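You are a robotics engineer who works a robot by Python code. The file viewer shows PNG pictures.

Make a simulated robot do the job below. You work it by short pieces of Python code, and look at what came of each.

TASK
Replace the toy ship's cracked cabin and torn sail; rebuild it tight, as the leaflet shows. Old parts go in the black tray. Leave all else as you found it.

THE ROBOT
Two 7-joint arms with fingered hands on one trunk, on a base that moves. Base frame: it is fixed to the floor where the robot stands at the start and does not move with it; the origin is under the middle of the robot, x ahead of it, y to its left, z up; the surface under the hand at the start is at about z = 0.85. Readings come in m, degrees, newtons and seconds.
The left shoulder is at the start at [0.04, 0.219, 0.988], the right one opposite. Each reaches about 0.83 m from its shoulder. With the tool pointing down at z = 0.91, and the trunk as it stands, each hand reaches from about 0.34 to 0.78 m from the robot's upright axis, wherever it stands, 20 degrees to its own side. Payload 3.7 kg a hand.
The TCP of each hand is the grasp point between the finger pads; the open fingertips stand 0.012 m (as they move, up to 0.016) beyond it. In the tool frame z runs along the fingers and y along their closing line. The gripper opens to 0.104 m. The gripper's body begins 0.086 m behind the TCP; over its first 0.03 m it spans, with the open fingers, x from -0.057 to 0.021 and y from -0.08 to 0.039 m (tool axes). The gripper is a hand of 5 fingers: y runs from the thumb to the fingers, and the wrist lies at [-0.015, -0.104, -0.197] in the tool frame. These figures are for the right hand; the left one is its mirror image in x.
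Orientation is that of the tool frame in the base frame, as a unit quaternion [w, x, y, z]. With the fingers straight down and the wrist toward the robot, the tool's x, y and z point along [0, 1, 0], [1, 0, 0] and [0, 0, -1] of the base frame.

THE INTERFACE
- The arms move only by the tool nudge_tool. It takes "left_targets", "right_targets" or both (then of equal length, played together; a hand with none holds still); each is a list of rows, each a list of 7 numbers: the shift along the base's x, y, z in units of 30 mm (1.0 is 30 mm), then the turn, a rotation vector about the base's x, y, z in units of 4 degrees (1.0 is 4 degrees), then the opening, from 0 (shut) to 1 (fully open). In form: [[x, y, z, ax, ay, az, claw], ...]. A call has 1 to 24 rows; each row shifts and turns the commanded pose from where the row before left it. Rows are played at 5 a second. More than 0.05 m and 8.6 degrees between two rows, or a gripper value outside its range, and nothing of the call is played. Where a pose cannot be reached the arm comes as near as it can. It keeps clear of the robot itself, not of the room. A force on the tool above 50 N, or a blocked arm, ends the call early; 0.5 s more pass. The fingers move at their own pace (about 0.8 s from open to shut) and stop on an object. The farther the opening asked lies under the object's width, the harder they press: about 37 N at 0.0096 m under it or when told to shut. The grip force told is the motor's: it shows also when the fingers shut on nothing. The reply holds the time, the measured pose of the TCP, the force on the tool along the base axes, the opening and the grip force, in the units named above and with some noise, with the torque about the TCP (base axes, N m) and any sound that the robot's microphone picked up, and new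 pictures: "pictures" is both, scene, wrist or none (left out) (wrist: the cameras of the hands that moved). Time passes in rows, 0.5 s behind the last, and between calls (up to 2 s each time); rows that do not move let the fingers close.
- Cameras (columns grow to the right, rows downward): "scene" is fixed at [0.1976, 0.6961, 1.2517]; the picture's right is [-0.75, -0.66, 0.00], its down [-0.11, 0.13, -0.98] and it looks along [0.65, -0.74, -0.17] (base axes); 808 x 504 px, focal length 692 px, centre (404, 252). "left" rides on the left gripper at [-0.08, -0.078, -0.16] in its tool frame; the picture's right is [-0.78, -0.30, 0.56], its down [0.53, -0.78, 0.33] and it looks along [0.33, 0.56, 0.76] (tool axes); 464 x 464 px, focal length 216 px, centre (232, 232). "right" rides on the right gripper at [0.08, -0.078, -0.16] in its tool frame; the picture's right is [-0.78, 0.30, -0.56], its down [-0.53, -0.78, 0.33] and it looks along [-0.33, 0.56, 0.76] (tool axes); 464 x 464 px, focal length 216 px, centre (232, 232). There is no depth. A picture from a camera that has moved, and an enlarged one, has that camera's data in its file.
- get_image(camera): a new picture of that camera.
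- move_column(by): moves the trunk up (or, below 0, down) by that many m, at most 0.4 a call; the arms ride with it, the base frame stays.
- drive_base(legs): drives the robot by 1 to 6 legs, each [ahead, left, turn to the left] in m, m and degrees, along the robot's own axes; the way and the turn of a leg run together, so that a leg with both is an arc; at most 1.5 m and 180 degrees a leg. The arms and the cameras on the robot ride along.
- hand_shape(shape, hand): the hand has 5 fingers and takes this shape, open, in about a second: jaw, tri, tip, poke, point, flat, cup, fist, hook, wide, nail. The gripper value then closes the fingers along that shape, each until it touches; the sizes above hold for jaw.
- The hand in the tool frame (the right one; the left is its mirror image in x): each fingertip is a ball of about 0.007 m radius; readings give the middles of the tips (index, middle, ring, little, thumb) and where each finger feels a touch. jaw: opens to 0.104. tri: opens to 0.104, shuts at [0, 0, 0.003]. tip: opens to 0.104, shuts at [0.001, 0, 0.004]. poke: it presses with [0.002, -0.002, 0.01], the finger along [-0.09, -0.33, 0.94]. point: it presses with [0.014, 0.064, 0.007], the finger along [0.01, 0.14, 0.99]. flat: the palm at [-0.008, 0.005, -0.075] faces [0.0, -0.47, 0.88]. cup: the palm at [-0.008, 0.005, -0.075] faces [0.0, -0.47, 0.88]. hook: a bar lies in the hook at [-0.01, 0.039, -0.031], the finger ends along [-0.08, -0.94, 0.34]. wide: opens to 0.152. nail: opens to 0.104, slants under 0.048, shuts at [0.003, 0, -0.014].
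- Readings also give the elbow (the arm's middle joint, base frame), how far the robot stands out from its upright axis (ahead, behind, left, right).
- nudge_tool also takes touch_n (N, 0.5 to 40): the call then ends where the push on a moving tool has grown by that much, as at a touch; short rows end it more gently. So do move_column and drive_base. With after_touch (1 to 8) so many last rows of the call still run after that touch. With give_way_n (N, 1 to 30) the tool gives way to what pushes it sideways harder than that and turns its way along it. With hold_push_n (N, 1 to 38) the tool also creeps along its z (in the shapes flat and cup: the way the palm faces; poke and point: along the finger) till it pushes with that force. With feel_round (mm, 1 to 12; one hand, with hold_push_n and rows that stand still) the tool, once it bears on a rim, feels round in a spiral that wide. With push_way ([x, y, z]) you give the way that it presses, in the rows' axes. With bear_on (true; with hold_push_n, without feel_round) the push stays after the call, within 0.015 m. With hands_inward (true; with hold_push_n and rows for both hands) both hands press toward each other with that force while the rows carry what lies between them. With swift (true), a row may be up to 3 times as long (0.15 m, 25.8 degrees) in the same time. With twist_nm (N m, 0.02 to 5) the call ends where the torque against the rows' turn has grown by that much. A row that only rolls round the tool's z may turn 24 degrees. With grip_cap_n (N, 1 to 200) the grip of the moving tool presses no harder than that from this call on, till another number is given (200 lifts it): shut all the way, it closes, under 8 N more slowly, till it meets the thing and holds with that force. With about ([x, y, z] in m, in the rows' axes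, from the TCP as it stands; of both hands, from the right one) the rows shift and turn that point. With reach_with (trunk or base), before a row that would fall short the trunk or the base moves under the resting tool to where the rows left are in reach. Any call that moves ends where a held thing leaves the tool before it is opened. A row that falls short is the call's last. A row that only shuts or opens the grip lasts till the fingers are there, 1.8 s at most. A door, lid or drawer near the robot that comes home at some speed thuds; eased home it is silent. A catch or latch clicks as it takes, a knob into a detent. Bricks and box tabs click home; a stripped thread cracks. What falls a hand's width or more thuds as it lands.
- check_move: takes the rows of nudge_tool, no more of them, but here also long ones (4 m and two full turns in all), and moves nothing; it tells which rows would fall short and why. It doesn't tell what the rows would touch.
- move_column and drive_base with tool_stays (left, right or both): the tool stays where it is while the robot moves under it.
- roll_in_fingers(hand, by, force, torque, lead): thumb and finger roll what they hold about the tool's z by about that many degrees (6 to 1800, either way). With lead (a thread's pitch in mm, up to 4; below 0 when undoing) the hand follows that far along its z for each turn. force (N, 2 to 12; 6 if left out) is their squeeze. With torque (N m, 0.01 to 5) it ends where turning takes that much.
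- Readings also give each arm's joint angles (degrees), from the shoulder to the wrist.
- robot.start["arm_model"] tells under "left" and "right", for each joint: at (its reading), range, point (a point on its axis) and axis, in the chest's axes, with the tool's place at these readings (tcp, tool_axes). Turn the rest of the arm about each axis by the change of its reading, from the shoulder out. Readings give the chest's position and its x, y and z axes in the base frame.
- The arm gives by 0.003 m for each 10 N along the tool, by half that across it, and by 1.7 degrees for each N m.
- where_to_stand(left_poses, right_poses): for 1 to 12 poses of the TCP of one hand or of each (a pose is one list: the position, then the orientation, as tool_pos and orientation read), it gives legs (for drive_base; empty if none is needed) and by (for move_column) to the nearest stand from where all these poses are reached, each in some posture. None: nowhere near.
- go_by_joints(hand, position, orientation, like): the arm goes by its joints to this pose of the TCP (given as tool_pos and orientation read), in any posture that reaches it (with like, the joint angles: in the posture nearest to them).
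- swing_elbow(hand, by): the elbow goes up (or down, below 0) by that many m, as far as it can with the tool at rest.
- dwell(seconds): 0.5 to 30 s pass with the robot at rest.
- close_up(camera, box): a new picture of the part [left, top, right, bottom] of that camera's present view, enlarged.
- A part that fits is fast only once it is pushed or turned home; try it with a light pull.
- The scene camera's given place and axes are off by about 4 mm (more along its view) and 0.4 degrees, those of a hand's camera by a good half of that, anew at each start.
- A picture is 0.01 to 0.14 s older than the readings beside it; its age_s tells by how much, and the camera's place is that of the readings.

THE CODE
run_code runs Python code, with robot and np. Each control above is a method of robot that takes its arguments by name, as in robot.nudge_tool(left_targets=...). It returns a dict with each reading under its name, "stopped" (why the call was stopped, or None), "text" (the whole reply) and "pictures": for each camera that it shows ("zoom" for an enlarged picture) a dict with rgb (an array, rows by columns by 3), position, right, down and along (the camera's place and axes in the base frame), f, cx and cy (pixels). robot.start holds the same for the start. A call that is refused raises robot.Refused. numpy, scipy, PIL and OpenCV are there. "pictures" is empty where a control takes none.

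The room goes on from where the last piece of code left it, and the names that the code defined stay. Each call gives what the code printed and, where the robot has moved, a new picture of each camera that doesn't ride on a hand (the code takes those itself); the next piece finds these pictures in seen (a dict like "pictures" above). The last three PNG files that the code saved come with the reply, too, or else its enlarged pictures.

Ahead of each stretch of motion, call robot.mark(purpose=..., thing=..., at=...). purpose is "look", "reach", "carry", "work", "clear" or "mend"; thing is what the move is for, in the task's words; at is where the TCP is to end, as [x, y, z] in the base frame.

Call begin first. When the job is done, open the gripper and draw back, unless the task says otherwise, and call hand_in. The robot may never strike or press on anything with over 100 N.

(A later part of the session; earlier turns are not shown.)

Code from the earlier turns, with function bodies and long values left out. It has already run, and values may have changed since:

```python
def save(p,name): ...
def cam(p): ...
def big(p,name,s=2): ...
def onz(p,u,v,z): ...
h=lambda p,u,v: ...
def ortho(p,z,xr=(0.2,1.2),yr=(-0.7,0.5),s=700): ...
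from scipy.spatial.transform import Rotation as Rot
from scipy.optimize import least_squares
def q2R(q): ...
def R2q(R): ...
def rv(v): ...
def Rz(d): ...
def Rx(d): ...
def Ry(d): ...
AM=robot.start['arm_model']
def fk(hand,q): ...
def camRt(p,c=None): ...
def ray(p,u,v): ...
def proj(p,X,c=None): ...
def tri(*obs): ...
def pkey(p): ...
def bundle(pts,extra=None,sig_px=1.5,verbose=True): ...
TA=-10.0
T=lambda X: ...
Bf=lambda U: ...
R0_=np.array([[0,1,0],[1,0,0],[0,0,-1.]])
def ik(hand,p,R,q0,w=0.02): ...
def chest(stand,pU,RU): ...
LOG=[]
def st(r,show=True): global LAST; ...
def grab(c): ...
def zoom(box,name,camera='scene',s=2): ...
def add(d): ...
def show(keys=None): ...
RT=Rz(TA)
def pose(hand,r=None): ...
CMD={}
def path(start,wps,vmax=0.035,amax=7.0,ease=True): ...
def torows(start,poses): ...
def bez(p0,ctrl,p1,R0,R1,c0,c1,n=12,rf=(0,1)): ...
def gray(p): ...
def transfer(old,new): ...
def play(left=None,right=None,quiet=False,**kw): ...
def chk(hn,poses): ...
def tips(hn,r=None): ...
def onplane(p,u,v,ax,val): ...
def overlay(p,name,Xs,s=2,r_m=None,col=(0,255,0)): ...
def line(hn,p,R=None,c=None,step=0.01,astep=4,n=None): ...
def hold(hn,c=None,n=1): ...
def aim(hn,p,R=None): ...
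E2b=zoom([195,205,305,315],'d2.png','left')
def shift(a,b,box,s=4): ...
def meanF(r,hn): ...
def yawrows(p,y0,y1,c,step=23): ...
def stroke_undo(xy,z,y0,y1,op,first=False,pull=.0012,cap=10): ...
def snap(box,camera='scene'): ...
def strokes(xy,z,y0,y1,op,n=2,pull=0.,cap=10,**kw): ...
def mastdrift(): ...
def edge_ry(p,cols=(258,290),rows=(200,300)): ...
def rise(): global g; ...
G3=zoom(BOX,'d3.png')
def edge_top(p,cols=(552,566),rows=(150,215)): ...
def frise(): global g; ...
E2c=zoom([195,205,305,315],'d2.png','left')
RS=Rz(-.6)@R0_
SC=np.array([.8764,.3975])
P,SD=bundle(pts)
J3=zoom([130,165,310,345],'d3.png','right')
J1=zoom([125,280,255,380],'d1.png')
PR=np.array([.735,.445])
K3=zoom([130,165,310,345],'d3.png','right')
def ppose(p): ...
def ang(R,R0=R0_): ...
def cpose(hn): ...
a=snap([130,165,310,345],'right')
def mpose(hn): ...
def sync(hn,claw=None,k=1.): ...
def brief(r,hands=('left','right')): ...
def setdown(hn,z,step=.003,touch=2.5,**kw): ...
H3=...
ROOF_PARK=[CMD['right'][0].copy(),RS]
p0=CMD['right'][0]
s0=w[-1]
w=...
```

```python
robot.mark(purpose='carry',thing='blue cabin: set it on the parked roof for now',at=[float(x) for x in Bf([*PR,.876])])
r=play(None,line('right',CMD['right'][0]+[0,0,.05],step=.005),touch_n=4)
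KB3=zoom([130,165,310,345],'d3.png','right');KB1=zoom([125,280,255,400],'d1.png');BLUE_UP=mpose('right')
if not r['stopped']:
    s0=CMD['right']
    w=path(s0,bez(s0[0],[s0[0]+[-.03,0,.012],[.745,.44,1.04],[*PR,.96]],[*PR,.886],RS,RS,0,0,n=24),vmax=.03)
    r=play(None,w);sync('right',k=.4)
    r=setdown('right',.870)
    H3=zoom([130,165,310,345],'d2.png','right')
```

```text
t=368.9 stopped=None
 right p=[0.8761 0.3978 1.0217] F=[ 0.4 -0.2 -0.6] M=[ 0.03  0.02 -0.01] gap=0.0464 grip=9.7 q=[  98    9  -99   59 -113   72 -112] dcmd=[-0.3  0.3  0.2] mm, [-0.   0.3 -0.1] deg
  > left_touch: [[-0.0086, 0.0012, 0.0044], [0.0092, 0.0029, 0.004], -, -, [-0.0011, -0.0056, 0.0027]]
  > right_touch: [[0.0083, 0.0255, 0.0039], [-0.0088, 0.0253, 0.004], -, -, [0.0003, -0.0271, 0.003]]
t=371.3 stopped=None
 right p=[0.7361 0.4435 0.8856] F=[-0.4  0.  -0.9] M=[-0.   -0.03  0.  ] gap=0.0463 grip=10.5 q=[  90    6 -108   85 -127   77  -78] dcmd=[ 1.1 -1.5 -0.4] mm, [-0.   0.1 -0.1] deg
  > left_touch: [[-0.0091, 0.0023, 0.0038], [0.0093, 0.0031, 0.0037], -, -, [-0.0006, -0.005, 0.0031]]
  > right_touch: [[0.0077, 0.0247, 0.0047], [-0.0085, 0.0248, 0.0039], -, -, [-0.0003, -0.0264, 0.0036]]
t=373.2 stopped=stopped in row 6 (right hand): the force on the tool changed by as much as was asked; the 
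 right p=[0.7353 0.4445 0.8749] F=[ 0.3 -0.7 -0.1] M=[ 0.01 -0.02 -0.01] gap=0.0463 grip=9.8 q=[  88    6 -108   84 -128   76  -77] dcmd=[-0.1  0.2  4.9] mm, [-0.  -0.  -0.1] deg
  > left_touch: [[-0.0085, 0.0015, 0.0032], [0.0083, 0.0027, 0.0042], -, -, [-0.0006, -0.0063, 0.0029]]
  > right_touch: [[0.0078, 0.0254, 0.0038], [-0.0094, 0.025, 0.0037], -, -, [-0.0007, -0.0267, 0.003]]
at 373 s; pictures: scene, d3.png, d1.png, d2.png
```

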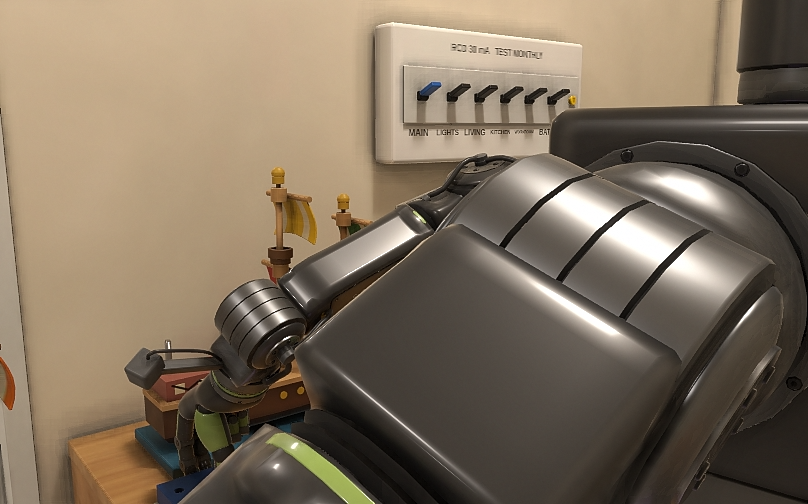

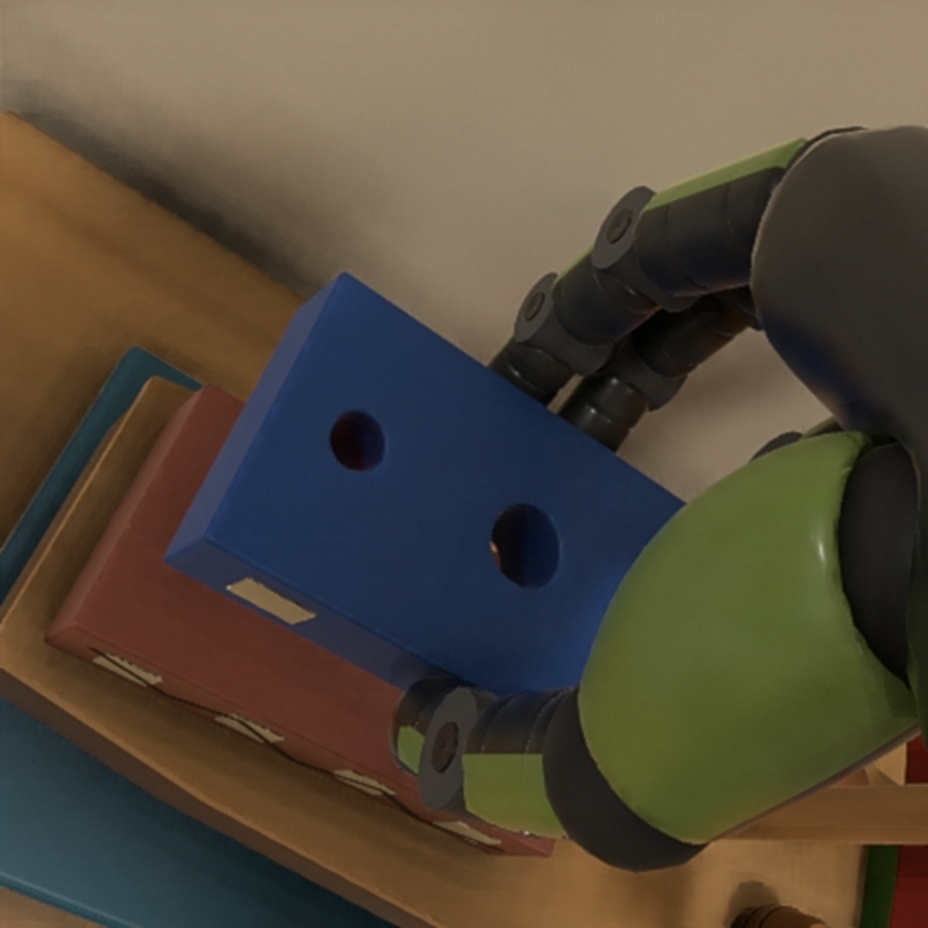

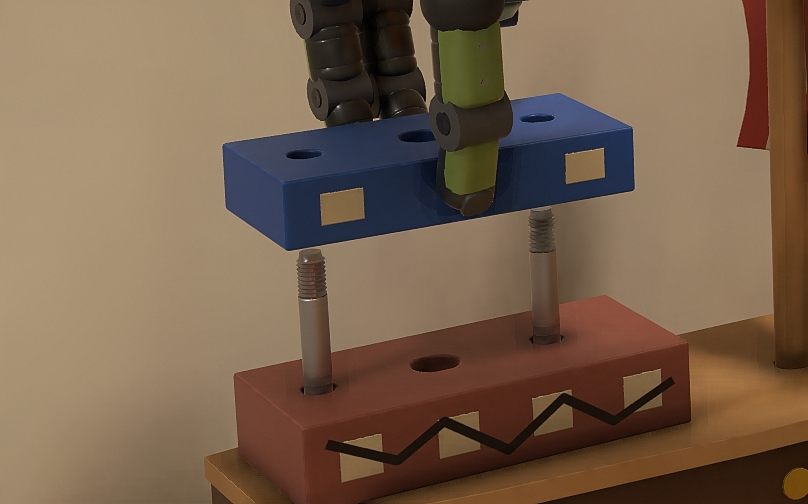

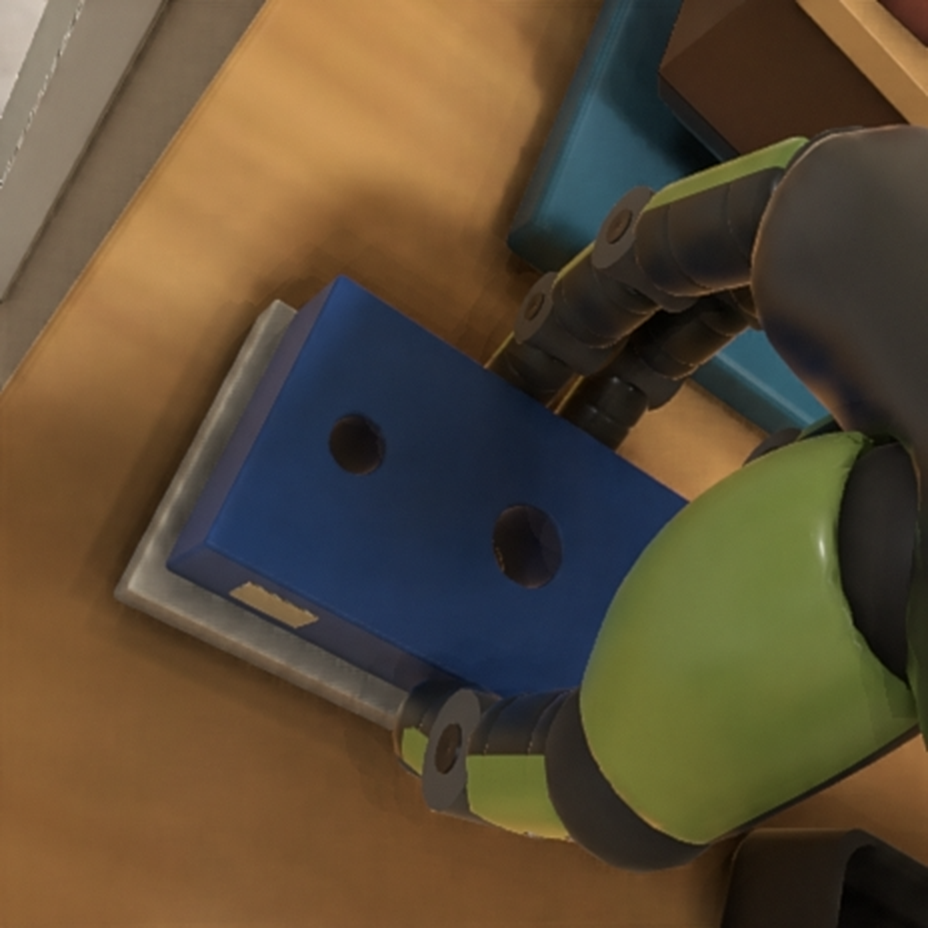

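```python
BLUE_PARK=[CMD['right'][0].copy(),RS];BLUE_PARK_IMG=H3
RC=np.array([.8763,.3915])
robot.mark(purpose='reach',thing='cracked red cabin',at=[float(x) for x in Bf([*RC,.951])])
p0=CMD['right'][0]
w=[(p0+[0,0,.001],RS,.62)]
s0=w[-1]
w+=path(s0,bez(s0[0],[s0[0]+[0,0,.11],[.79,.42,1.06],[*RC,1.06]],[*RC,1.0],RS,RS,.62,1.,n=24,rf=(.2,1)),vmax=.035)
if chk('right',w):
    r=play(None,w);sync('right',k=.4)
    r=st(robot.hand_shape(shape='jaw',hand='right'),False)
    HR3=zoom([130,165,310,345],'d2.png','right')
    pg=np.array([*RC,.951])
    w=line('right',pg,RS,.68,step=.013);w+=[w[-1],(pg,RS,.46)]
    r=play(None,w,grip_cap_n=12);print(r['right_fingertips'])
    RED_G=mpose('right')
    JR3=zoom([130,165,310,345],'d3.png','right');JR1=zoom([125,300,275,420],'d1.png')
```

```text
right 11 rows: every row is in reach
t=375.7 stopped=None
 right p=[0.8759 0.3917 0.999 ] F=[ 0.1 -0.4  1.1] M=[ 0.02 -0.02  0.  ] gap=0.1039 grip=0.1 q=[  97   10 -100   61 -114   70 -110] dcmd=[-0.4  0.2 -1. ] mm, [-0.   0.2 -0.1] deg
  > left_touch: [[-0.0105, 0.0033, 0.0043], [0.0088, 0.0023, 0.0038], -, -, [-0.0018, -0.0059, 0.003]]
t=378.9 stopped=None
 right p=[0.8757 0.3924 0.9502] F=[-1.  -0.4 -0.3] M=[0.02 0.05 0.  ] gap=0.0525 grip=11.7 q=[  93   10 -103   61 -117   66 -107] dcmd=[-0.6  0.9 -0.8] mm, [ 0.   0.1 -0.1] deg
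  > left_mean force: [-0.08, 0.05, -0.5]
  > left_touch: [[-0.0097, 0.0021, 0.0039], [0.0099, 0.0033, 0.0034], -, -, [0.0007, -0.0059, 0.0037]]
  > right_mean force: [-0.35, -0.06, -0.11]
  > right_touch: [[0.0063, 0.0287, 0.0042], [-0.0108, 0.0285, 0.0039], [-0.0284, 0.0292, -0.0001], -, [-0.0001, -0.0289, 0.0038]]
[[0.0064, 0.0326, 0.0039], [-0.0113, 0.0343, 0.0047], [-0.028, 0.0345, -0.0001], [-0.0426, 0.0307, -0.0121], [-0.0007, -0.0344, 0.0027]]
at 379 s; pictures: scene, d2.png, d3.png, d1.png
```

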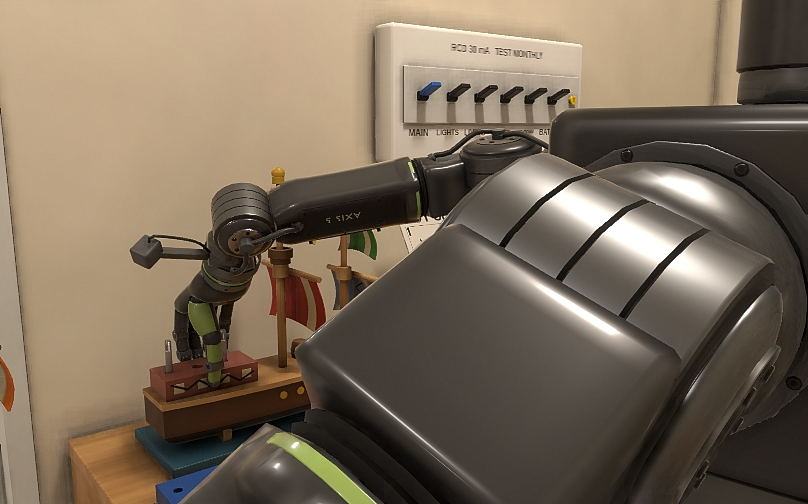

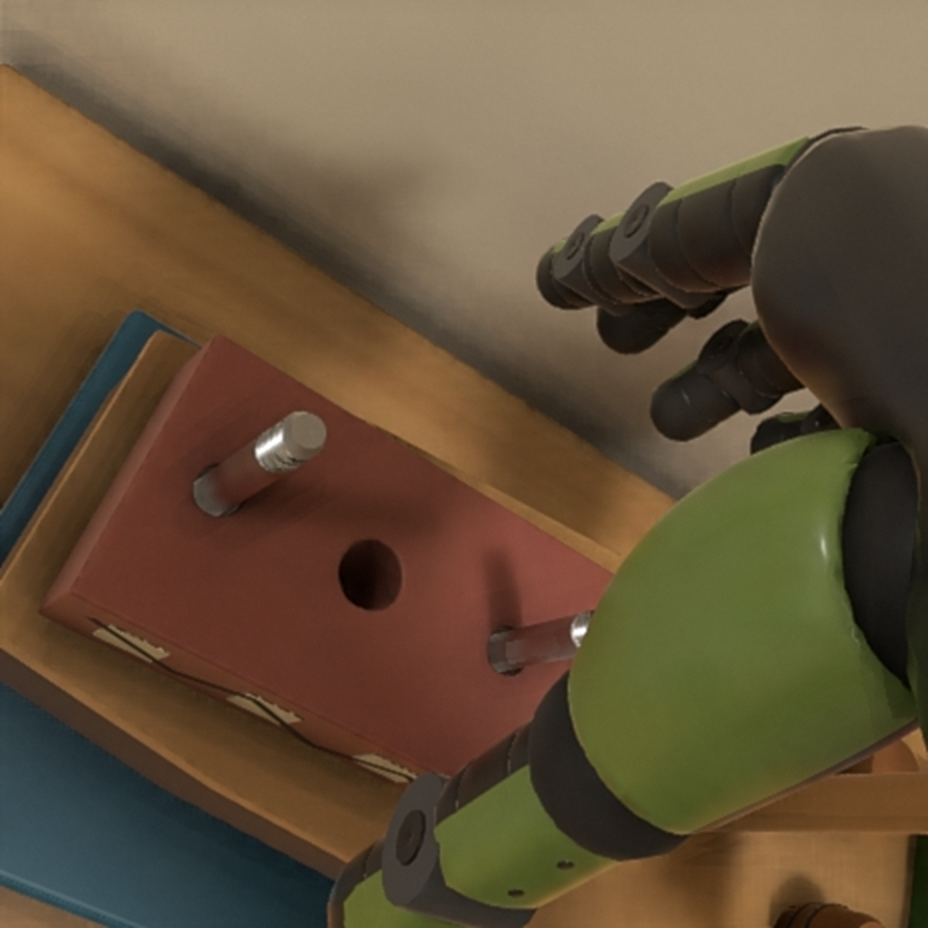

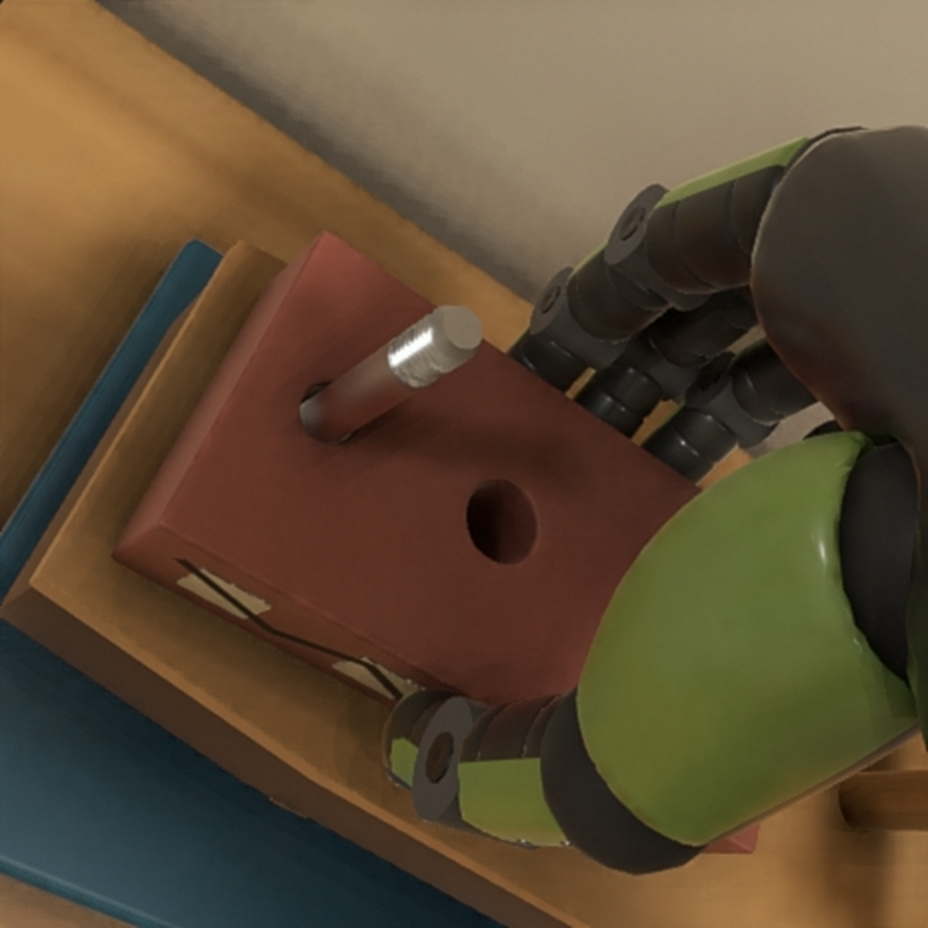

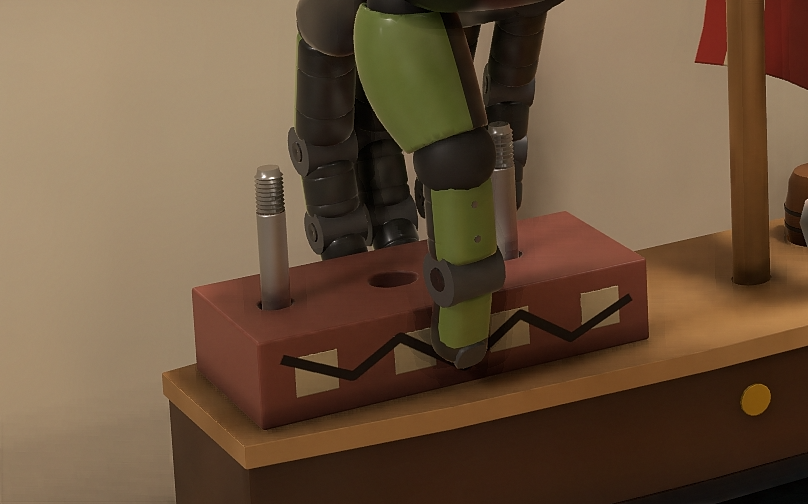

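```python
robot.mark(purpose='carry',thing='cracked red cabin: into the black tray',at=[float(x) for x in Bf([.675,.27,.876])])
r=play(None,line('right',CMD['right'][0]+[0,0,.075],step=.005),touch_n=4)
KR3=zoom([130,165,310,345],'d3.png','right');KR1=zoom([125,280,275,420],'d1.png');RED_UP=mpose('right');RED_UPC=CMD['right'][0].copy()
```

```text
t=382.5 stopped=None
 right p=[0.8782 0.3927 1.0261] F=[ 1.1 -0.3 -1.4] M=[ 0.02 -0.01  0.  ] gap=0.0514 grip=12.3 q=[  99   10  -99   60 -112   72 -112] dcmd=[1.9 1.2 0.1] mm, [ 0.   0.  -0.1] deg
  > left_touch: [[-0.0097, 0.0019, 0.0044], [0.0107, 0.0028, 0.0036], -, -, [-0.0003, -0.0062, 0.0032]]
  > right_touch: [[0.006, 0.0293, 0.0027], [-0.0107, 0.0283, 0.0039], [-0.0267, 0.028, -0.0005], -, [0.0018, -0.0296, 0.0034]]
at 382 s; pictures: scene, d3.png, d1.png
```

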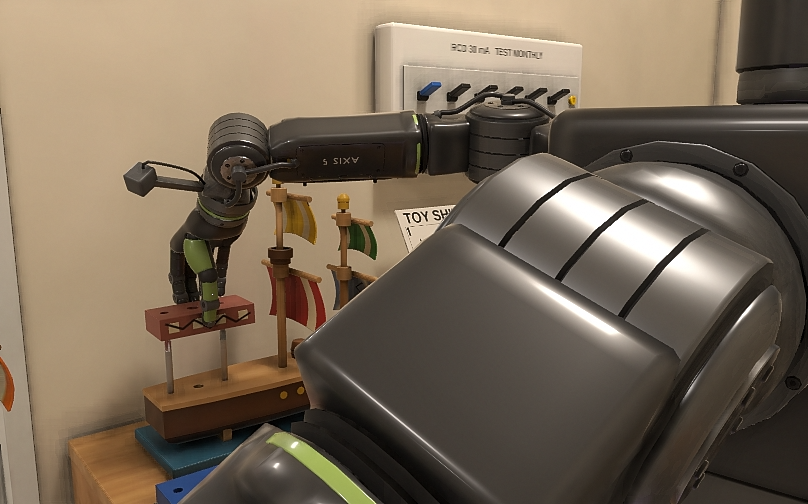

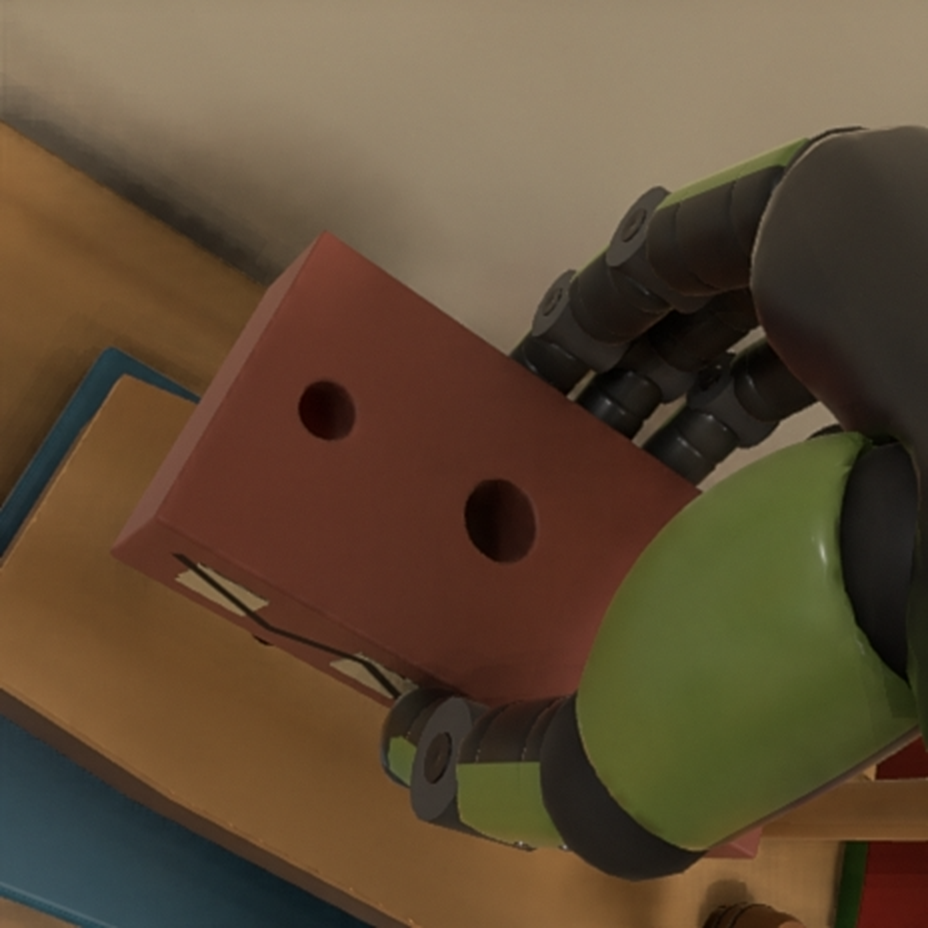

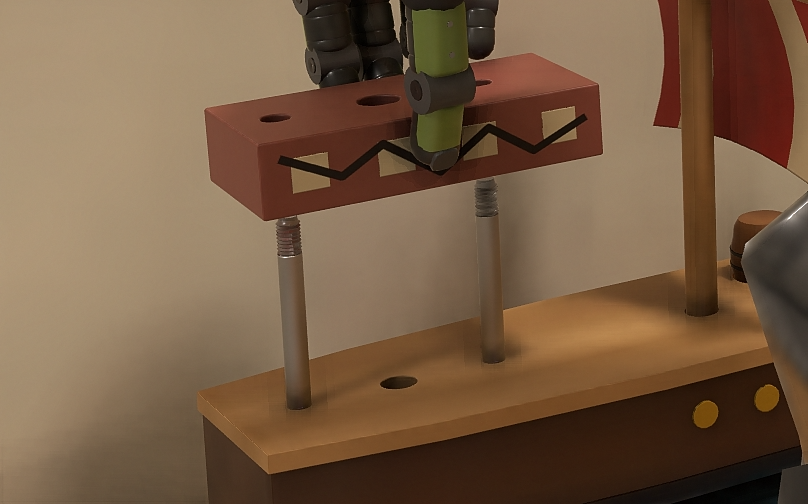

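```python
s0=CMD['right']
for vv,yaw in((.303,90),(.303,80),(.225,90),(.225,80),(.303,-90)):
    w=path(s0,bez(s0[0],[s0[0]+[-.05,.005,.012],[.66,.36,1.04],[.632,vv,.97]],[.632,vv,.885],RS,Rz(yaw)@R0_,.46,.46,n=24,rf=(.25,.9)),vmax=.035)
    print(vv,yaw,end=' ');chk('right',w)
    stnd=[*T(LAST['chest position'])[:2],12.2,LAST['chest position'][2]]
    pc,Rc=chest(stnd,[.632,vv,.885],Rz(yaw)@R0_);print(ik('right',pc,Rc,np.array([80,30,-100,110,-140,70,-130.])))
```

```text
0.303 90 right 19 rows: right hand would fall short: row 16, 17, 18 (row 16: joint 7 at its end (1 is at the shoulder); short by 0.012 m and 6.0 degrees; another posture of the arm reaches the last pose; with reach_with the robot looks for a place from which the rows are in reach)
right fingertips at the last pose, as now bent (base frame): [[0.675, 0.223, 0.881], [0.692, 0.22, 0.881], [0.709, 0.217, 0.885], [0.723, 0.211, 0.897], [0.668, 0.155, 0.882]]
(array([ 116.5064,   31.3082, -147.    ,  116.9839,  -98.0182,    6.0341, -172.    ]), np.float64(15.8389927169982))
0.303 80 right 18 rows: right hand would fall short: row 17 (row 17: joint 7 at its end (1 is at the shoulder); short by 0.023 m and 2.0 degrees; another posture of the arm reaches the last pose; with reach_with the robot looks for a place from which the rows are in reach)
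right fingertips at the last pose, as now bent (base frame): [[0.681, 0.222, 0.88], [0.697, 0.217, 0.881], [0.713, 0.211, 0.885], [0.726, 0.203, 0.896], [0.662, 0.157, 0.881]]
(array([ 108.1091,   40.2835, -134.1358,  116.1855,  -96.9202,   18.4977, -172.    ]), np.float64(0.26651378930676384))
0.225 90 right 19 rows: right hand would fall short: row 15, 16, 17, 18 (row 15: joint 7 at its end (1 is at the shoulder); short by 0.015 m and 6.0 degrees; another posture of the arm reaches the last pose; with reach_with the robot looks for a place from which the rows are in reach)
right fingertips at the last pose, as now bent (base frame): [[0.662, 0.146, 0.881], [0.678, 0.143, 0.881], [0.695, 0.14, 0.885], [0.709, 0.134, 0.897], [0.655, 0.078, 0.882]]
(array([ 116.7034,   48.7678, -147.    ,  124.0732, -110.5441,   14.9235, -172.    ]), np.float64(31.638254560409166))
0.225 80 right 18 rows: right hand would fall short: row 16 (row 16: joint 7 at its end (1 is at the shoulder); short by 0.018 m and 7.0 degrees; another posture of the arm reaches the last pose; with reach_with the robot looks for a place from which the rows are in reach)
right fingertips at the last pose, as now bent (base frame): [[0.667, 0.145, 0.881], [0.683, 0.14, 0.881], [0.699, 0.134, 0.885], [0.712, 0.126, 0.897], [0.649, 0.08, 0.882]]
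(array([ 117.1284,   50.4547, -147.    ,  122.9249, -104.2113,   14.9829, -172.    ]), np.float64(13.489820892477848))
0.303 -90 right 19 rows: every row is in reach
(array([  83.543 ,   11.8688, -100.9356,   91.9762,  -94.4015,  115.    ,    3.8988]), np.float64(0.025610658545180486))
at 382 s; pictures: scene
```

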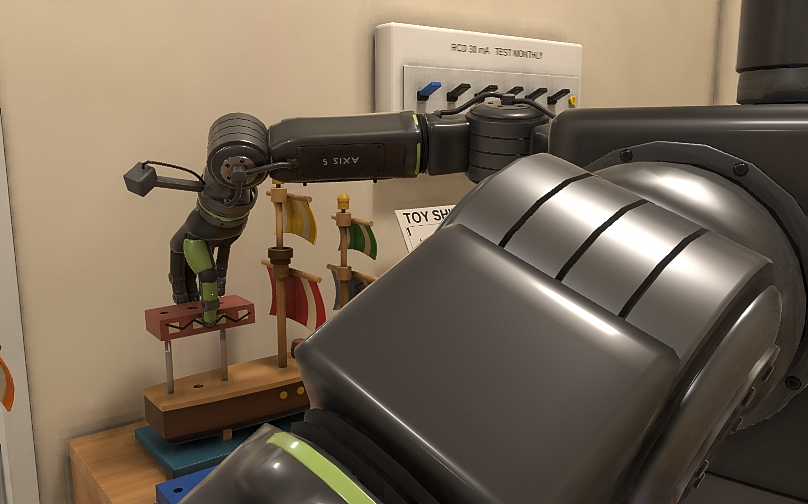

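```python
s0=CMD['right'];RB=Rz(-87)@R0_
w=path(s0,bez(s0[0],[s0[0]+[-.05,.005,.012],[.66,.35,1.04],[.632,.299,.98]],[.632,.299,.905],RS,RB,.46,.46,n=24,rf=(.15,.92)),vmax=.035,amax=7.2)
if chk('right',w):
    r=play(None,w);sync('right',k=.4)
    H3=zoom([110,150,360,400],'d3.png','right')
```

```text
right 17 rows: every row is in reach
t=387.1 stopped=None
 right p=[0.6313 0.2989 0.9049] F=[-0.6  0.4 -1. ] M=[ 0.02 -0.02 -0.01] gap=0.0514 grip=12.0 q=[ 100    8 -117   95  -81  101    1] dcmd=[-0.7 -0.1 -0.1] mm, [-0.4  0.   0.2] deg
  > left_touch: [[-0.0096, 0.0019, 0.0039], [0.0088, 0.0026, 0.0041], -, -, [-0.0001, -0.0068, 0.0029]]
  > right_touch: [[0.0062, 0.029, 0.0044], [-0.0109, 0.0279, 0.0042], [-0.0281, 0.0278, 0.0003], -, [-0.0002, -0.0304, 0.003]]
at 387 s; pictures: scene, d3.png
```

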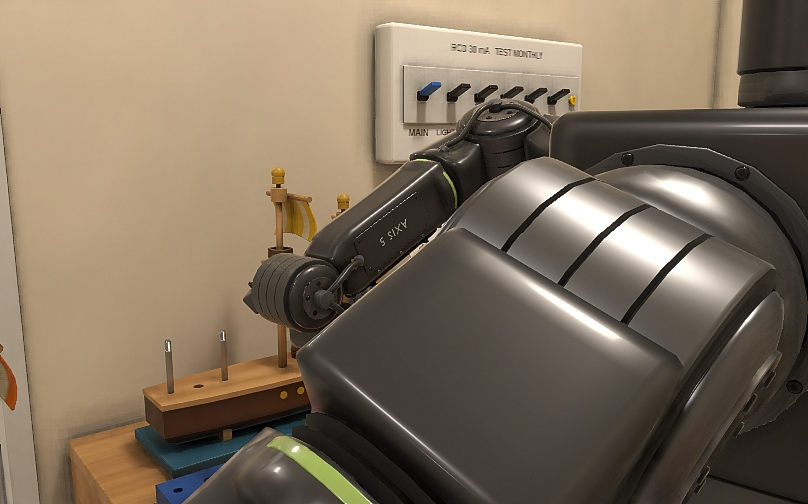

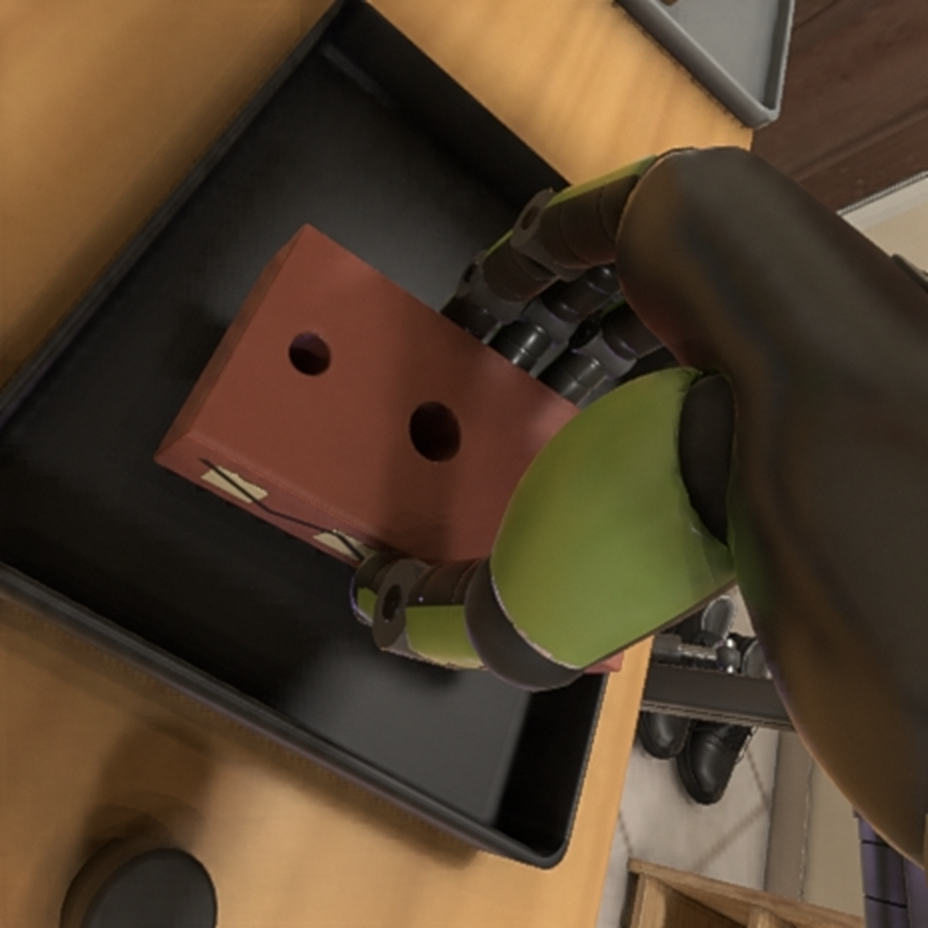

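```python
for n,uv in{'left rim a':(0,572),'left rim b':(500,848),'near rim':(592,730),'far rim':(150,215),'right rim':(480,107)}.items(): print(n,T(onz(H3,uv[0]/2,uv[1]/2,.877)))
print('shoe',T(onz(H3,705/2,795/2,0.02)),T(onz(H3,665/2,750/2,0.02)),'box',T(onz(H3,630/2,865/2,0.3)))
s=line('right',[.632,.303,.885],Rz(-89)@R0_,step=.01)
r=play(None,s,quiet=True)
r=setdown('right',.870)
```

```text
left rim a [0.6968 0.3617 0.877 ]
left rim b [0.5619 0.3659 0.877 ]
near rim [0.5418 0.3304 0.877 ]
far rim [0.7169 0.2762 0.877 ]
right rim [0.6537 0.1636 0.877 ]
shoe [-0.4765  0.0881  0.02  ] [-0.3714  0.0585  0.02  ] box [-0.06    0.2722  0.3   ]
t=389.7 stopped=stopped in row 5 (right hand): the force on the tool changed by as much as was asked; the 
 right p=[0.6325 0.3027 0.8745] F=[-0.  -0.3 -0.4] M=[ 0.01 -0.02  0.02] gap=0.0518 grip=12.2 q=[  96    7 -118   92  -82   99    3] dcmd=[ 0.5 -0.3  4.5] mm, [-0.4 -0.1  0.1] deg
  > left_touch: [[-0.0101, 0.0031, 0.0043], [0.0092, 0.0024, 0.0028], -, -, [-0.0005, -0.0057, 0.0024]]
  > right_touch: [[0.0061, 0.0276, 0.0045], [-0.0117, 0.0278, 0.0043], [-0.028, 0.0285, 0.0001], -, [-0.0002, -0.0296, 0.0037]]
at 390 s; pictures: scene
```

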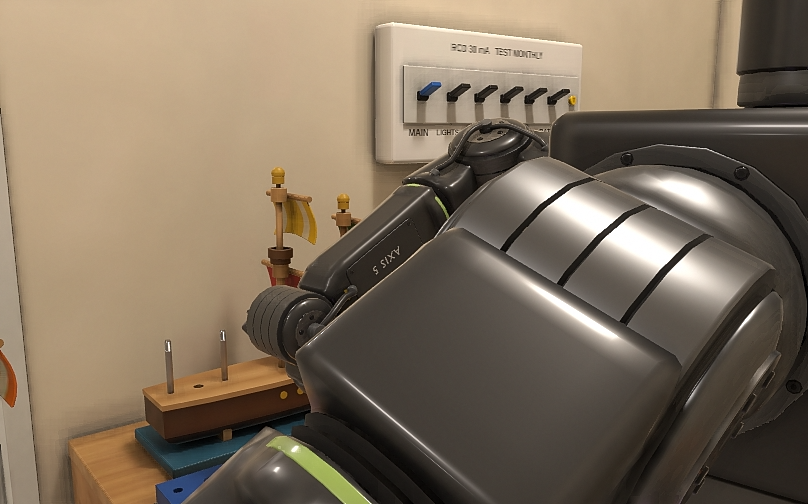

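```python
big(grab('right'),'R.png')
NC=T(P['new cab mid hole'])[:2]+[0,-.006]
p0=CMD['right'][0];R1=CMD['right'][1]
def newcab_path(ctrl,rf,z=.97):
    w=[(p0+[0,0,.001],R1,.62),(p0+[0,0,.015],R1,.62)]
    s0=w[-1]
    return w+path(s0,bez(s0[0],ctrl,[*NC,z],R1,R0_,.62,.75,n=30,rf=rf),vmax=.042,amax=7.2)
w=newcab_path([p0+[0,0,.17],[.76,.2,1.03],[.74,-.2,1.03],[*NC,1.04]],(.08,.7))
chk('right',w)
w2=w[1::2]+[w[-1],([*NC,.876],R0_,.7)];w2[-1]=(np.array(w2[-1][0]),R0_,.7)
print(robot.check_move(right_targets=torows(CMD['right'],w2))['text'])
print(np.array([x[0] for x in w]))
```

```text
right 26 rows: right hand would fall short: row 10, 11, 12, 13, 14 (row 10: joint 7 at its end (1 is at the shoulder); short by 0.023 m and 3.0 degrees; another posture of the arm reaches the last pose; with reach_with the robot looks for a place from which the rows are in reach)
right fingertips at the last pose, as now bent (base frame): [[0.52, -0.473, 0.965], [0.517, -0.49, 0.965], [0.514, -0.507, 0.969], [0.509, -0.521, 0.981], [0.452, -0.467, 0.966]]
right hand would fall short: row 10, 11, 12, 13, 14, 15 (row 10: joint 7 at its end (1 is at the shoulder); short by 0.023 m and 3.0 degrees; another posture of the arm reaches the last pose; with reach_with the robot looks for a place from which the rows are in reach)
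right fingertips at the last pose, as now bent (base frame): [[0.52, -0.473, 0.871], [0.517, -0.49, 0.871], [0.514, -0.507, 0.875], [0.509, -0.521, 0.887], [0.452, -0.467, 0.872]]
[[ 0.632   0.303   0.8755]
 [ 0.632   0.303   0.8895]
 [ 0.6331  0.302   0.9098]
 [ 0.6402  0.2937  0.9451]
 [ 0.6491  0.2803  0.9676]
 [ 0.6588  0.2614  0.9836]
 [ 0.6686  0.2372  0.9963]
 [ 0.6779  0.2076  1.0062]
 [ 0.6855  0.1729  1.0135]
 [ 0.6911  0.1365  1.0187]
 [ 0.6944  0.0997  1.0223]
 [ 0.6957  0.0626  1.0248]
 [ 0.6951  0.0255  1.0264]
 [ 0.6927 -0.0116  1.0275]
 [ 0.6886 -0.0485  1.028 ]
 [ 0.683  -0.0852  1.028 ]
 [ 0.6757 -0.1217  1.0276]
 [ 0.6669 -0.1578  1.0268]
 [ 0.6565 -0.1935  1.0255]
 [ 0.6445 -0.2286  1.0235]
 [ 0.6308 -0.263   1.0207]
 [ 0.6153 -0.2966  1.0166]
 [ 0.5981 -0.3289  1.0106]
 [ 0.5791 -0.359   1.0001]
 [ 0.5645 -0.3783  0.9836]
 [ 0.5611 -0.3822  0.97  ]]
at 390 s; pictures: scene, R.png
```

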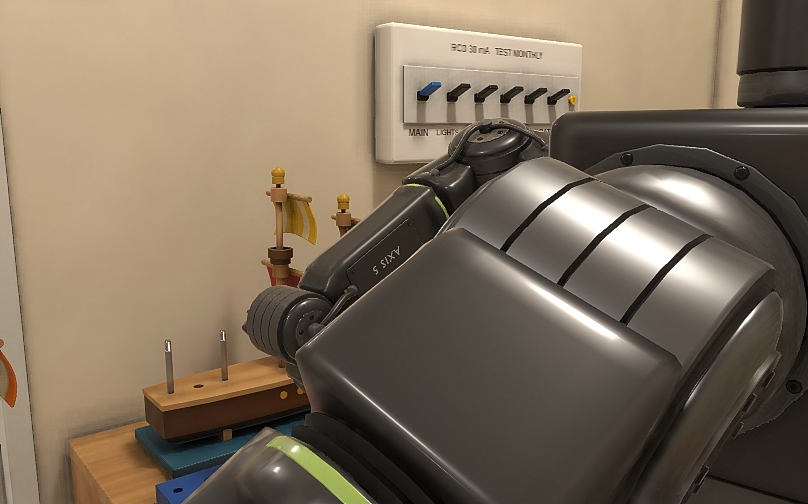

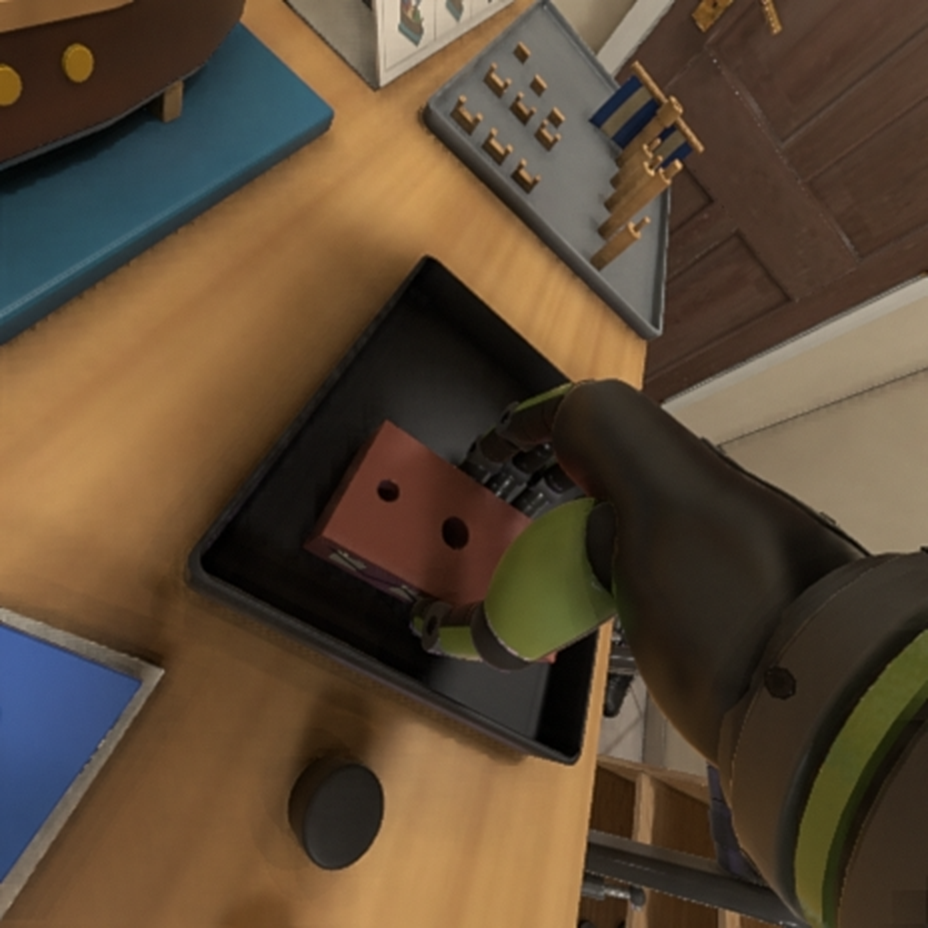

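```python
def swivel_scan(hand,pc,Rc,seedq):
    """all solutions over the elbow's swivel, by fixing joint 3"""
    m=AM[hand];lo,hi=np.array(m['range']).T;out=[]
    for j3 in(-140,-120,-100,-80,-60,-40,-20):
        def f(q6):
            q=np.insert(q6,2,j3);pp,RR,_=fk(hand,q)
            return np.concatenate([(pp-pc)*1000,np.degrees(Rot.from_matrix(RR@Rc.T).as_rotvec())*3])
        s=least_squares(f,np.delete(seedq,2),max_nfev=40)
        q=np.insert(s.x,2,j3)
        if np.linalg.norm(s.fun)<1: out.append((float(np.min(np.minimum(q-lo,hi-q))),q))
    return out
for stnd in([.215,.30,12,1.18],[.215,.10,0,1.18],[.215,.10,-20,1.18],[.215,-.03,0,1.18],[.215,-.03,-20,1.18],[.10,-.03,0,1.18],[.215,-.03,0,1.05]):
    print(stnd)
    for nm,p,R in(('cab',[*NC,.876],R0_),('sail',[.592,-.267,.93],Rx(25)@R0_),('sail0',[.592,-.267,.93],R0_)):
        pc,Rc=chest(stnd,p,R)
        for sd in([80,70,-80,100,-120,60,-140.],[20,100,-80,80,-145,-35,-100.]):
            o=swivel_scan('right',pc,Rc,np.array(sd))
            if o: b=max(o,key=lambda x:x[0]);print('  ',nm,'margin %.0f'%b[0],b[1].round(0))
print(robot.where_to_stand(right_poses=[[*map(float,Bf([*NC,.876])),*R2q(RT@R0_)]])['text'])
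```

```text
[0.215, 0.3, 12, 1.18]
   cab margin 25 [   2.  110.  -80.   69. -139.  -39. -107.]
   cab margin 25 [   2.  110.  -80.   69. -139.  -39. -107.]
   sail margin -52 [  75.  114. -100.   77.  -31.   52. -224.]
   sail margin -2 [  23.  114.  -80.   78. -166.  -48.  -73.]
   sail0 margin -22 [  90.  122. -100.  100.  -83.   44. -194.]
   sail0 margin -47 [  37.  122.  -80.  100. -211.  -18.  -46.]
[0.215, 0.1, 0, 1.18]
   cab margin 29 [  22.  108.  -60.  115. -117.   16. -143.]
   cab margin 29 [  22.  108.  -60.  115. -117.   16. -143.]
   sail margin 11 [ 107.  102. -120.  118.  -87.   38. -161.]
   sail margin 10 [  83.  101. -100.  118.  -83.   32. -162.]
   sail0 margin 13 [ 109.   96. -120.  131. -125.   55. -134.]
   sail0 margin 13 [ 109.   96. -120.  131. -125.   55. -134.]
[0.215, 0.1, -20, 1.18]
   cab margin 15 [  98.   71. -120.  104. -107.   32. -157.]
   cab margin 15 [  98.   71. -120.  104. -107.   32. -157.]
   sail margin 12 [  55.   65.  -60.  105.  -92.   49. -160.]
   sail margin 12 [  70.   67.  -80.  105.  -87.   42. -160.]
   sail0 margin 27 [  89.   62. -100.  117. -121.   52. -134.]
   sail0 margin 27 [  89.   62. -100.  117. -121.   52. -134.]
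[0.215, -0.03, 0, 1.18]
   cab margin 9 [  94.   96. -120.  135. -142.   48. -121.]
   cab margin 9 [  94.   96. -120.  135. -142.   48. -121.]
   sail margin 9 [   5.   83.  -20.  135. -124.   43. -116.]
   sail margin 9 [ 101.   87. -120.  135. -127.   37. -109.]
   sail0 margin 3 [ 122.   65. -140.  141. -139.   61.  -89.]
   sail0 margin 3 [ 104.   70. -120.  141. -138.   67.  -97.]
[0.215, -0.03, -20, 1.18]
   cab margin 23 [  96.   61. -120.  121. -136.   44. -118.]
   cab margin 23 [  96.   61. -120.  121. -136.   44. -118.]
   sail margin 24 [ 101.   53. -120.  120. -120.   28. -107.]
   sail margin 24 [ 101.   53. -120.  120. -120.   28. -107.]
   sail0 margin 19 [ 106.   40. -120.  125. -131.   55.  -97.]
   sail0 margin 19 [ 106.   40. -120.  125. -131.   55.  -97.]
[0.1, -0.03, 0, 1.18]
   cab margin 30 [  80.   77. -100.  114. -131.   47. -126.]
   cab margin 30 [  80.   77. -100.  114. -131.   47. -126.]
   sail margin 32 [  86.   70. -100.  112. -112.   36. -120.]
   sail margin 32 [  86.   70. -100.  112. -112.   36. -120.]
   sail0 margin 27 [  89.   60. -100.  117. -129.   63. -112.]
   sail0 margin 27 [  89.   60. -100.  117. -129.   63. -112.]
[0.215, -0.03, 0, 1.05]
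   cab margin 5 [ 155.  107. -140.  139. -113.   81. -143.]
   cab margin 5 [ 130.  102. -120.  139. -111.   73. -140.]
   sail margin 8 [ 132.   89. -120.  136.  -96.   57. -120.]
   sail margin 8 [ 132.   89. -120.  136.  -96.   57. -120.]
   sail0 margin 4 [ 152.   64. -140.  140. -104.   64. -106.]
   sail0 margin 4 [ 117.   72. -100.  140. -107.   80. -110.]
legs: [[0.0, -0.075, 0.0]]
by: 0.0
at 390 s; pictures: scene
```

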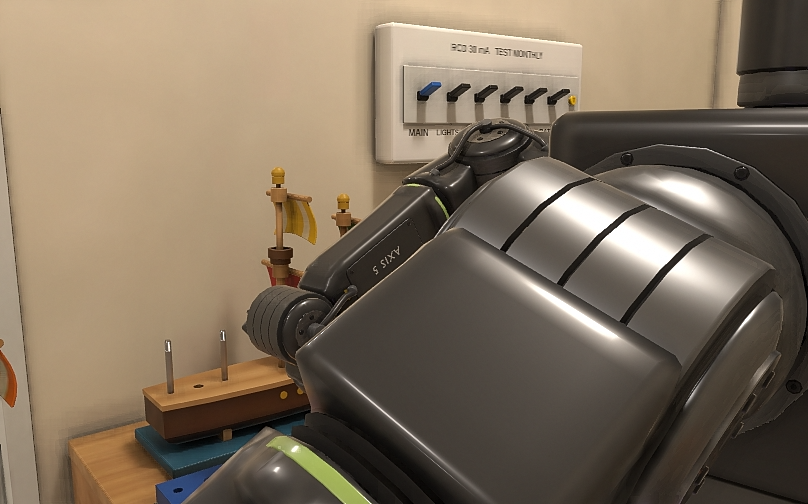

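```python
for stnd in([.21,.08,0,1.18],[.19,.05,0,1.18],[.19,.05,6,1.18],[.17,.03,0,1.18]):
    print(stnd)
    for nm,p,R in(('cab',[*NC,.876],R0_),('hover',[*NC,1.0],R0_)):
        pc,Rc=chest(stnd,p,R)
        o=swivel_scan('right',pc,Rc,np.array([80,70,-80,100,-120,60,-140.]))
        print('  ',nm,[(int(b[0]),int(b[1][2]),int(b[1][5]),int(b[1][6])) for b in o])
    pc,Rc=chest(stnd,CMD['left'][0],CMD['left'][1]);q,e=ik('left',pc,Rc,np.array(LAST['left_joint angles']));print('   left',q.round(0),e,np.linalg.norm(fk('left',q)[2][5]-fk('left',q)[2][1]))
```

```text
[0.21, 0.08, 0, 1.18]
   cab [(4, -140, 53, -167), (14, -120, 38, -157), (20, -100, 32, -151), (25, -80, 26, -145), (25, -60, 20, -135), (-1, -40, 10, -84)]
   hover [(4, -120, 74, -167), (7, -100, 63, -164), (8, -80, 54, -163), (10, -60, 42, -161)]
   left [ 21.  66.  -3.  45. 152. -65.  -3.] 0.0278621013229773 0.5796484180869391
[0.19, 0.05, 0, 1.18]
   cab [(7, -140, 46, -151), (23, -120, 39, -145), (23, -100, 36, -141), (23, -80, 33, -137), (23, -60, 29, -133), (23, -40, 24, -122)]
   hover [(7, -140, 82, -162), (13, -120, 69, -158), (15, -100, 62, -156), (17, -80, 56, -154), (18, -60, 49, -153), (20, -40, 36, -150)]
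   left [ 58.  60. -21.   9. 139. -82. -10.] 2.097375259108454 0.6112904789505365
[0.19, 0.05, 6, 1.18]
   cab [(21, -120, 41, -150), (21, -100, 32, -140), (21, -80, 25, -128), (16, -60, 18, -106)]
   hover [(7, -120, 82, -164), (12, -100, 66, -159), (15, -80, 53, -156), (17, -60, 37, -153)]
   left [ 65.  52. -26.   8. 136. -79. -10.] 7.648557928283959 0.6113128353996679
[0.17, 0.03, 0, 1.18]
   cab [(7, -140, 42, -140), (24, -120, 40, -137), (24, -100, 39, -136), (24, -80, 38, -134), (24, -60, 36, -132), (24, -40, 34, -129), (-29, -20, 17, -40)]
   hover [(7, -140, 72, -154), (20, -120, 65, -151), (20, -100, 62, -150), (20, -80, 58, -149), (20, -60, 55, -148), (20, -40, 48, -146)]
   left [ 60.  59. -21.   8. 137. -77. -10.] 18.350283184830662 0.6113144211028144
at 390 s; pictures: none, as the robot has not moved
```

```python
for stnd in([.21,.09,-10,1.18],[.20,.08,-12,1.18],[.20,.08,-18,1.18]):
    print(stnd)
    for nm,p,R in(('cab',[*NC,.876],R0_),('hover',[*NC,.98],R0_)):
        pc,Rc=chest(stnd,p,R)
        o=swivel_scan('right',pc,Rc,np.array([80,70,-80,100,-120,60,-140.]))
        print('  ',nm,[(int(b[0]),int(b[1][2]),int(b[1][5]),int(b[1][6])) for b in o])
    pc,Rc=chest(stnd,CMD['left'][0],CMD['left'][1]);q,e=ik('left',pc,Rc,np.array(LAST['left_joint angles']));print('   left',q.round(0),e,np.linalg.norm(fk('left',q)[2][5]-fk('left',q)[2][1]))
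def stand():
    ax=np.array(LAST['chest axes']);x,y,hd=LAST['robot x, y, heading']
    return np.array([*T([x,y,0])[:2],hd-TA])
print(stand())
def ride(p,R,a,b):
    Q=Rz(b[2]-a[2]);return Q@(np.array(p)-[a[0],a[1],0])+[b[0],b[1],0],Q@R
SA=stand();SCB=np.array([.20,.085,-10.])
pm,Rm=ride([*NC+[.02,0],.98],R0_,SCB,SA);print(pm,ang(Rm))
w=[(p0+[0,0,.001],R1,.62),(p0+[0,0,.015],R1,.62)];s0=w[-1]
w+=path(s0,bez(s0[0],[p0+[0,0,.15],[.72,.2,1.0]],pm,R1,Rm,.62,.75,n=30,rf=(.1,1)),vmax=.042,amax=7.5)
chk('right',w)
```

```text
[0.21, 0.09, -10, 1.18]
   cab [(7, -140, 33, -153), (17, -120, 35, -154), (16, -100, 35, -155), (16, -80, 36, -155), (15, -60, 37, -156), (14, -40, 38, -157), (-259, -20, -21, 194)]
   hover [(7, -140, 55, -163), (9, -120, 54, -162), (9, -100, 53, -162), (9, -80, 53, -162), (9, -60, 52, -162), (9, -40, 52, -162), (10, -20, 49, -161)]
   left [-15.  62.  42.  54. 142. -67.   2.] 0.011818382305838872 0.5627607541382142
[0.2, 0.08, -12, 1.18]
   cab [(7, -140, 31, -147), (21, -120, 34, -150), (19, -100, 37, -152), (17, -80, 39, -154), (15, -60, 42, -156), (13, -40, 46, -158), (-7, -20, -27, -156)]
   hover [(7, -140, 49, -158), (12, -120, 51, -159), (12, -100, 53, -159), (11, -80, 54, -160), (11, -60, 56, -160), (10, -40, 59, -161), (-4, -20, -12, -120)]
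   left [-15.  64.  43.  47. 144. -69.   0.] 0.012798145177241118 0.575096225936043
[0.2, 0.08, -18, 1.18]
   cab [(7, -140, 26, -144), (21, -120, 33, -150), (17, -100, 38, -154), (14, -80, 43, -157), (11, -60, 48, -160), (6, -40, 55, -165), (-21, -20, -33, -143)]
   hover [(7, -140, 39, -157), (13, -120, 46, -158), (12, -100, 51, -159), (11, -80, 56, -160), (9, -60, 61, -162), (7, -40, 68, -164), (2, -20, 78, -169)]
   left [-27.  60.  61.  47. 140. -73.   2.] 0.0178959431810851 0.5752620998690866
[ 0.2098  0.3067 12.3   ]
[0.7397 0.0191 0.98  ] [ 0.   0.  22.3]
right 21 rows: every row is in reach
at 390 s; pictures: scene
```

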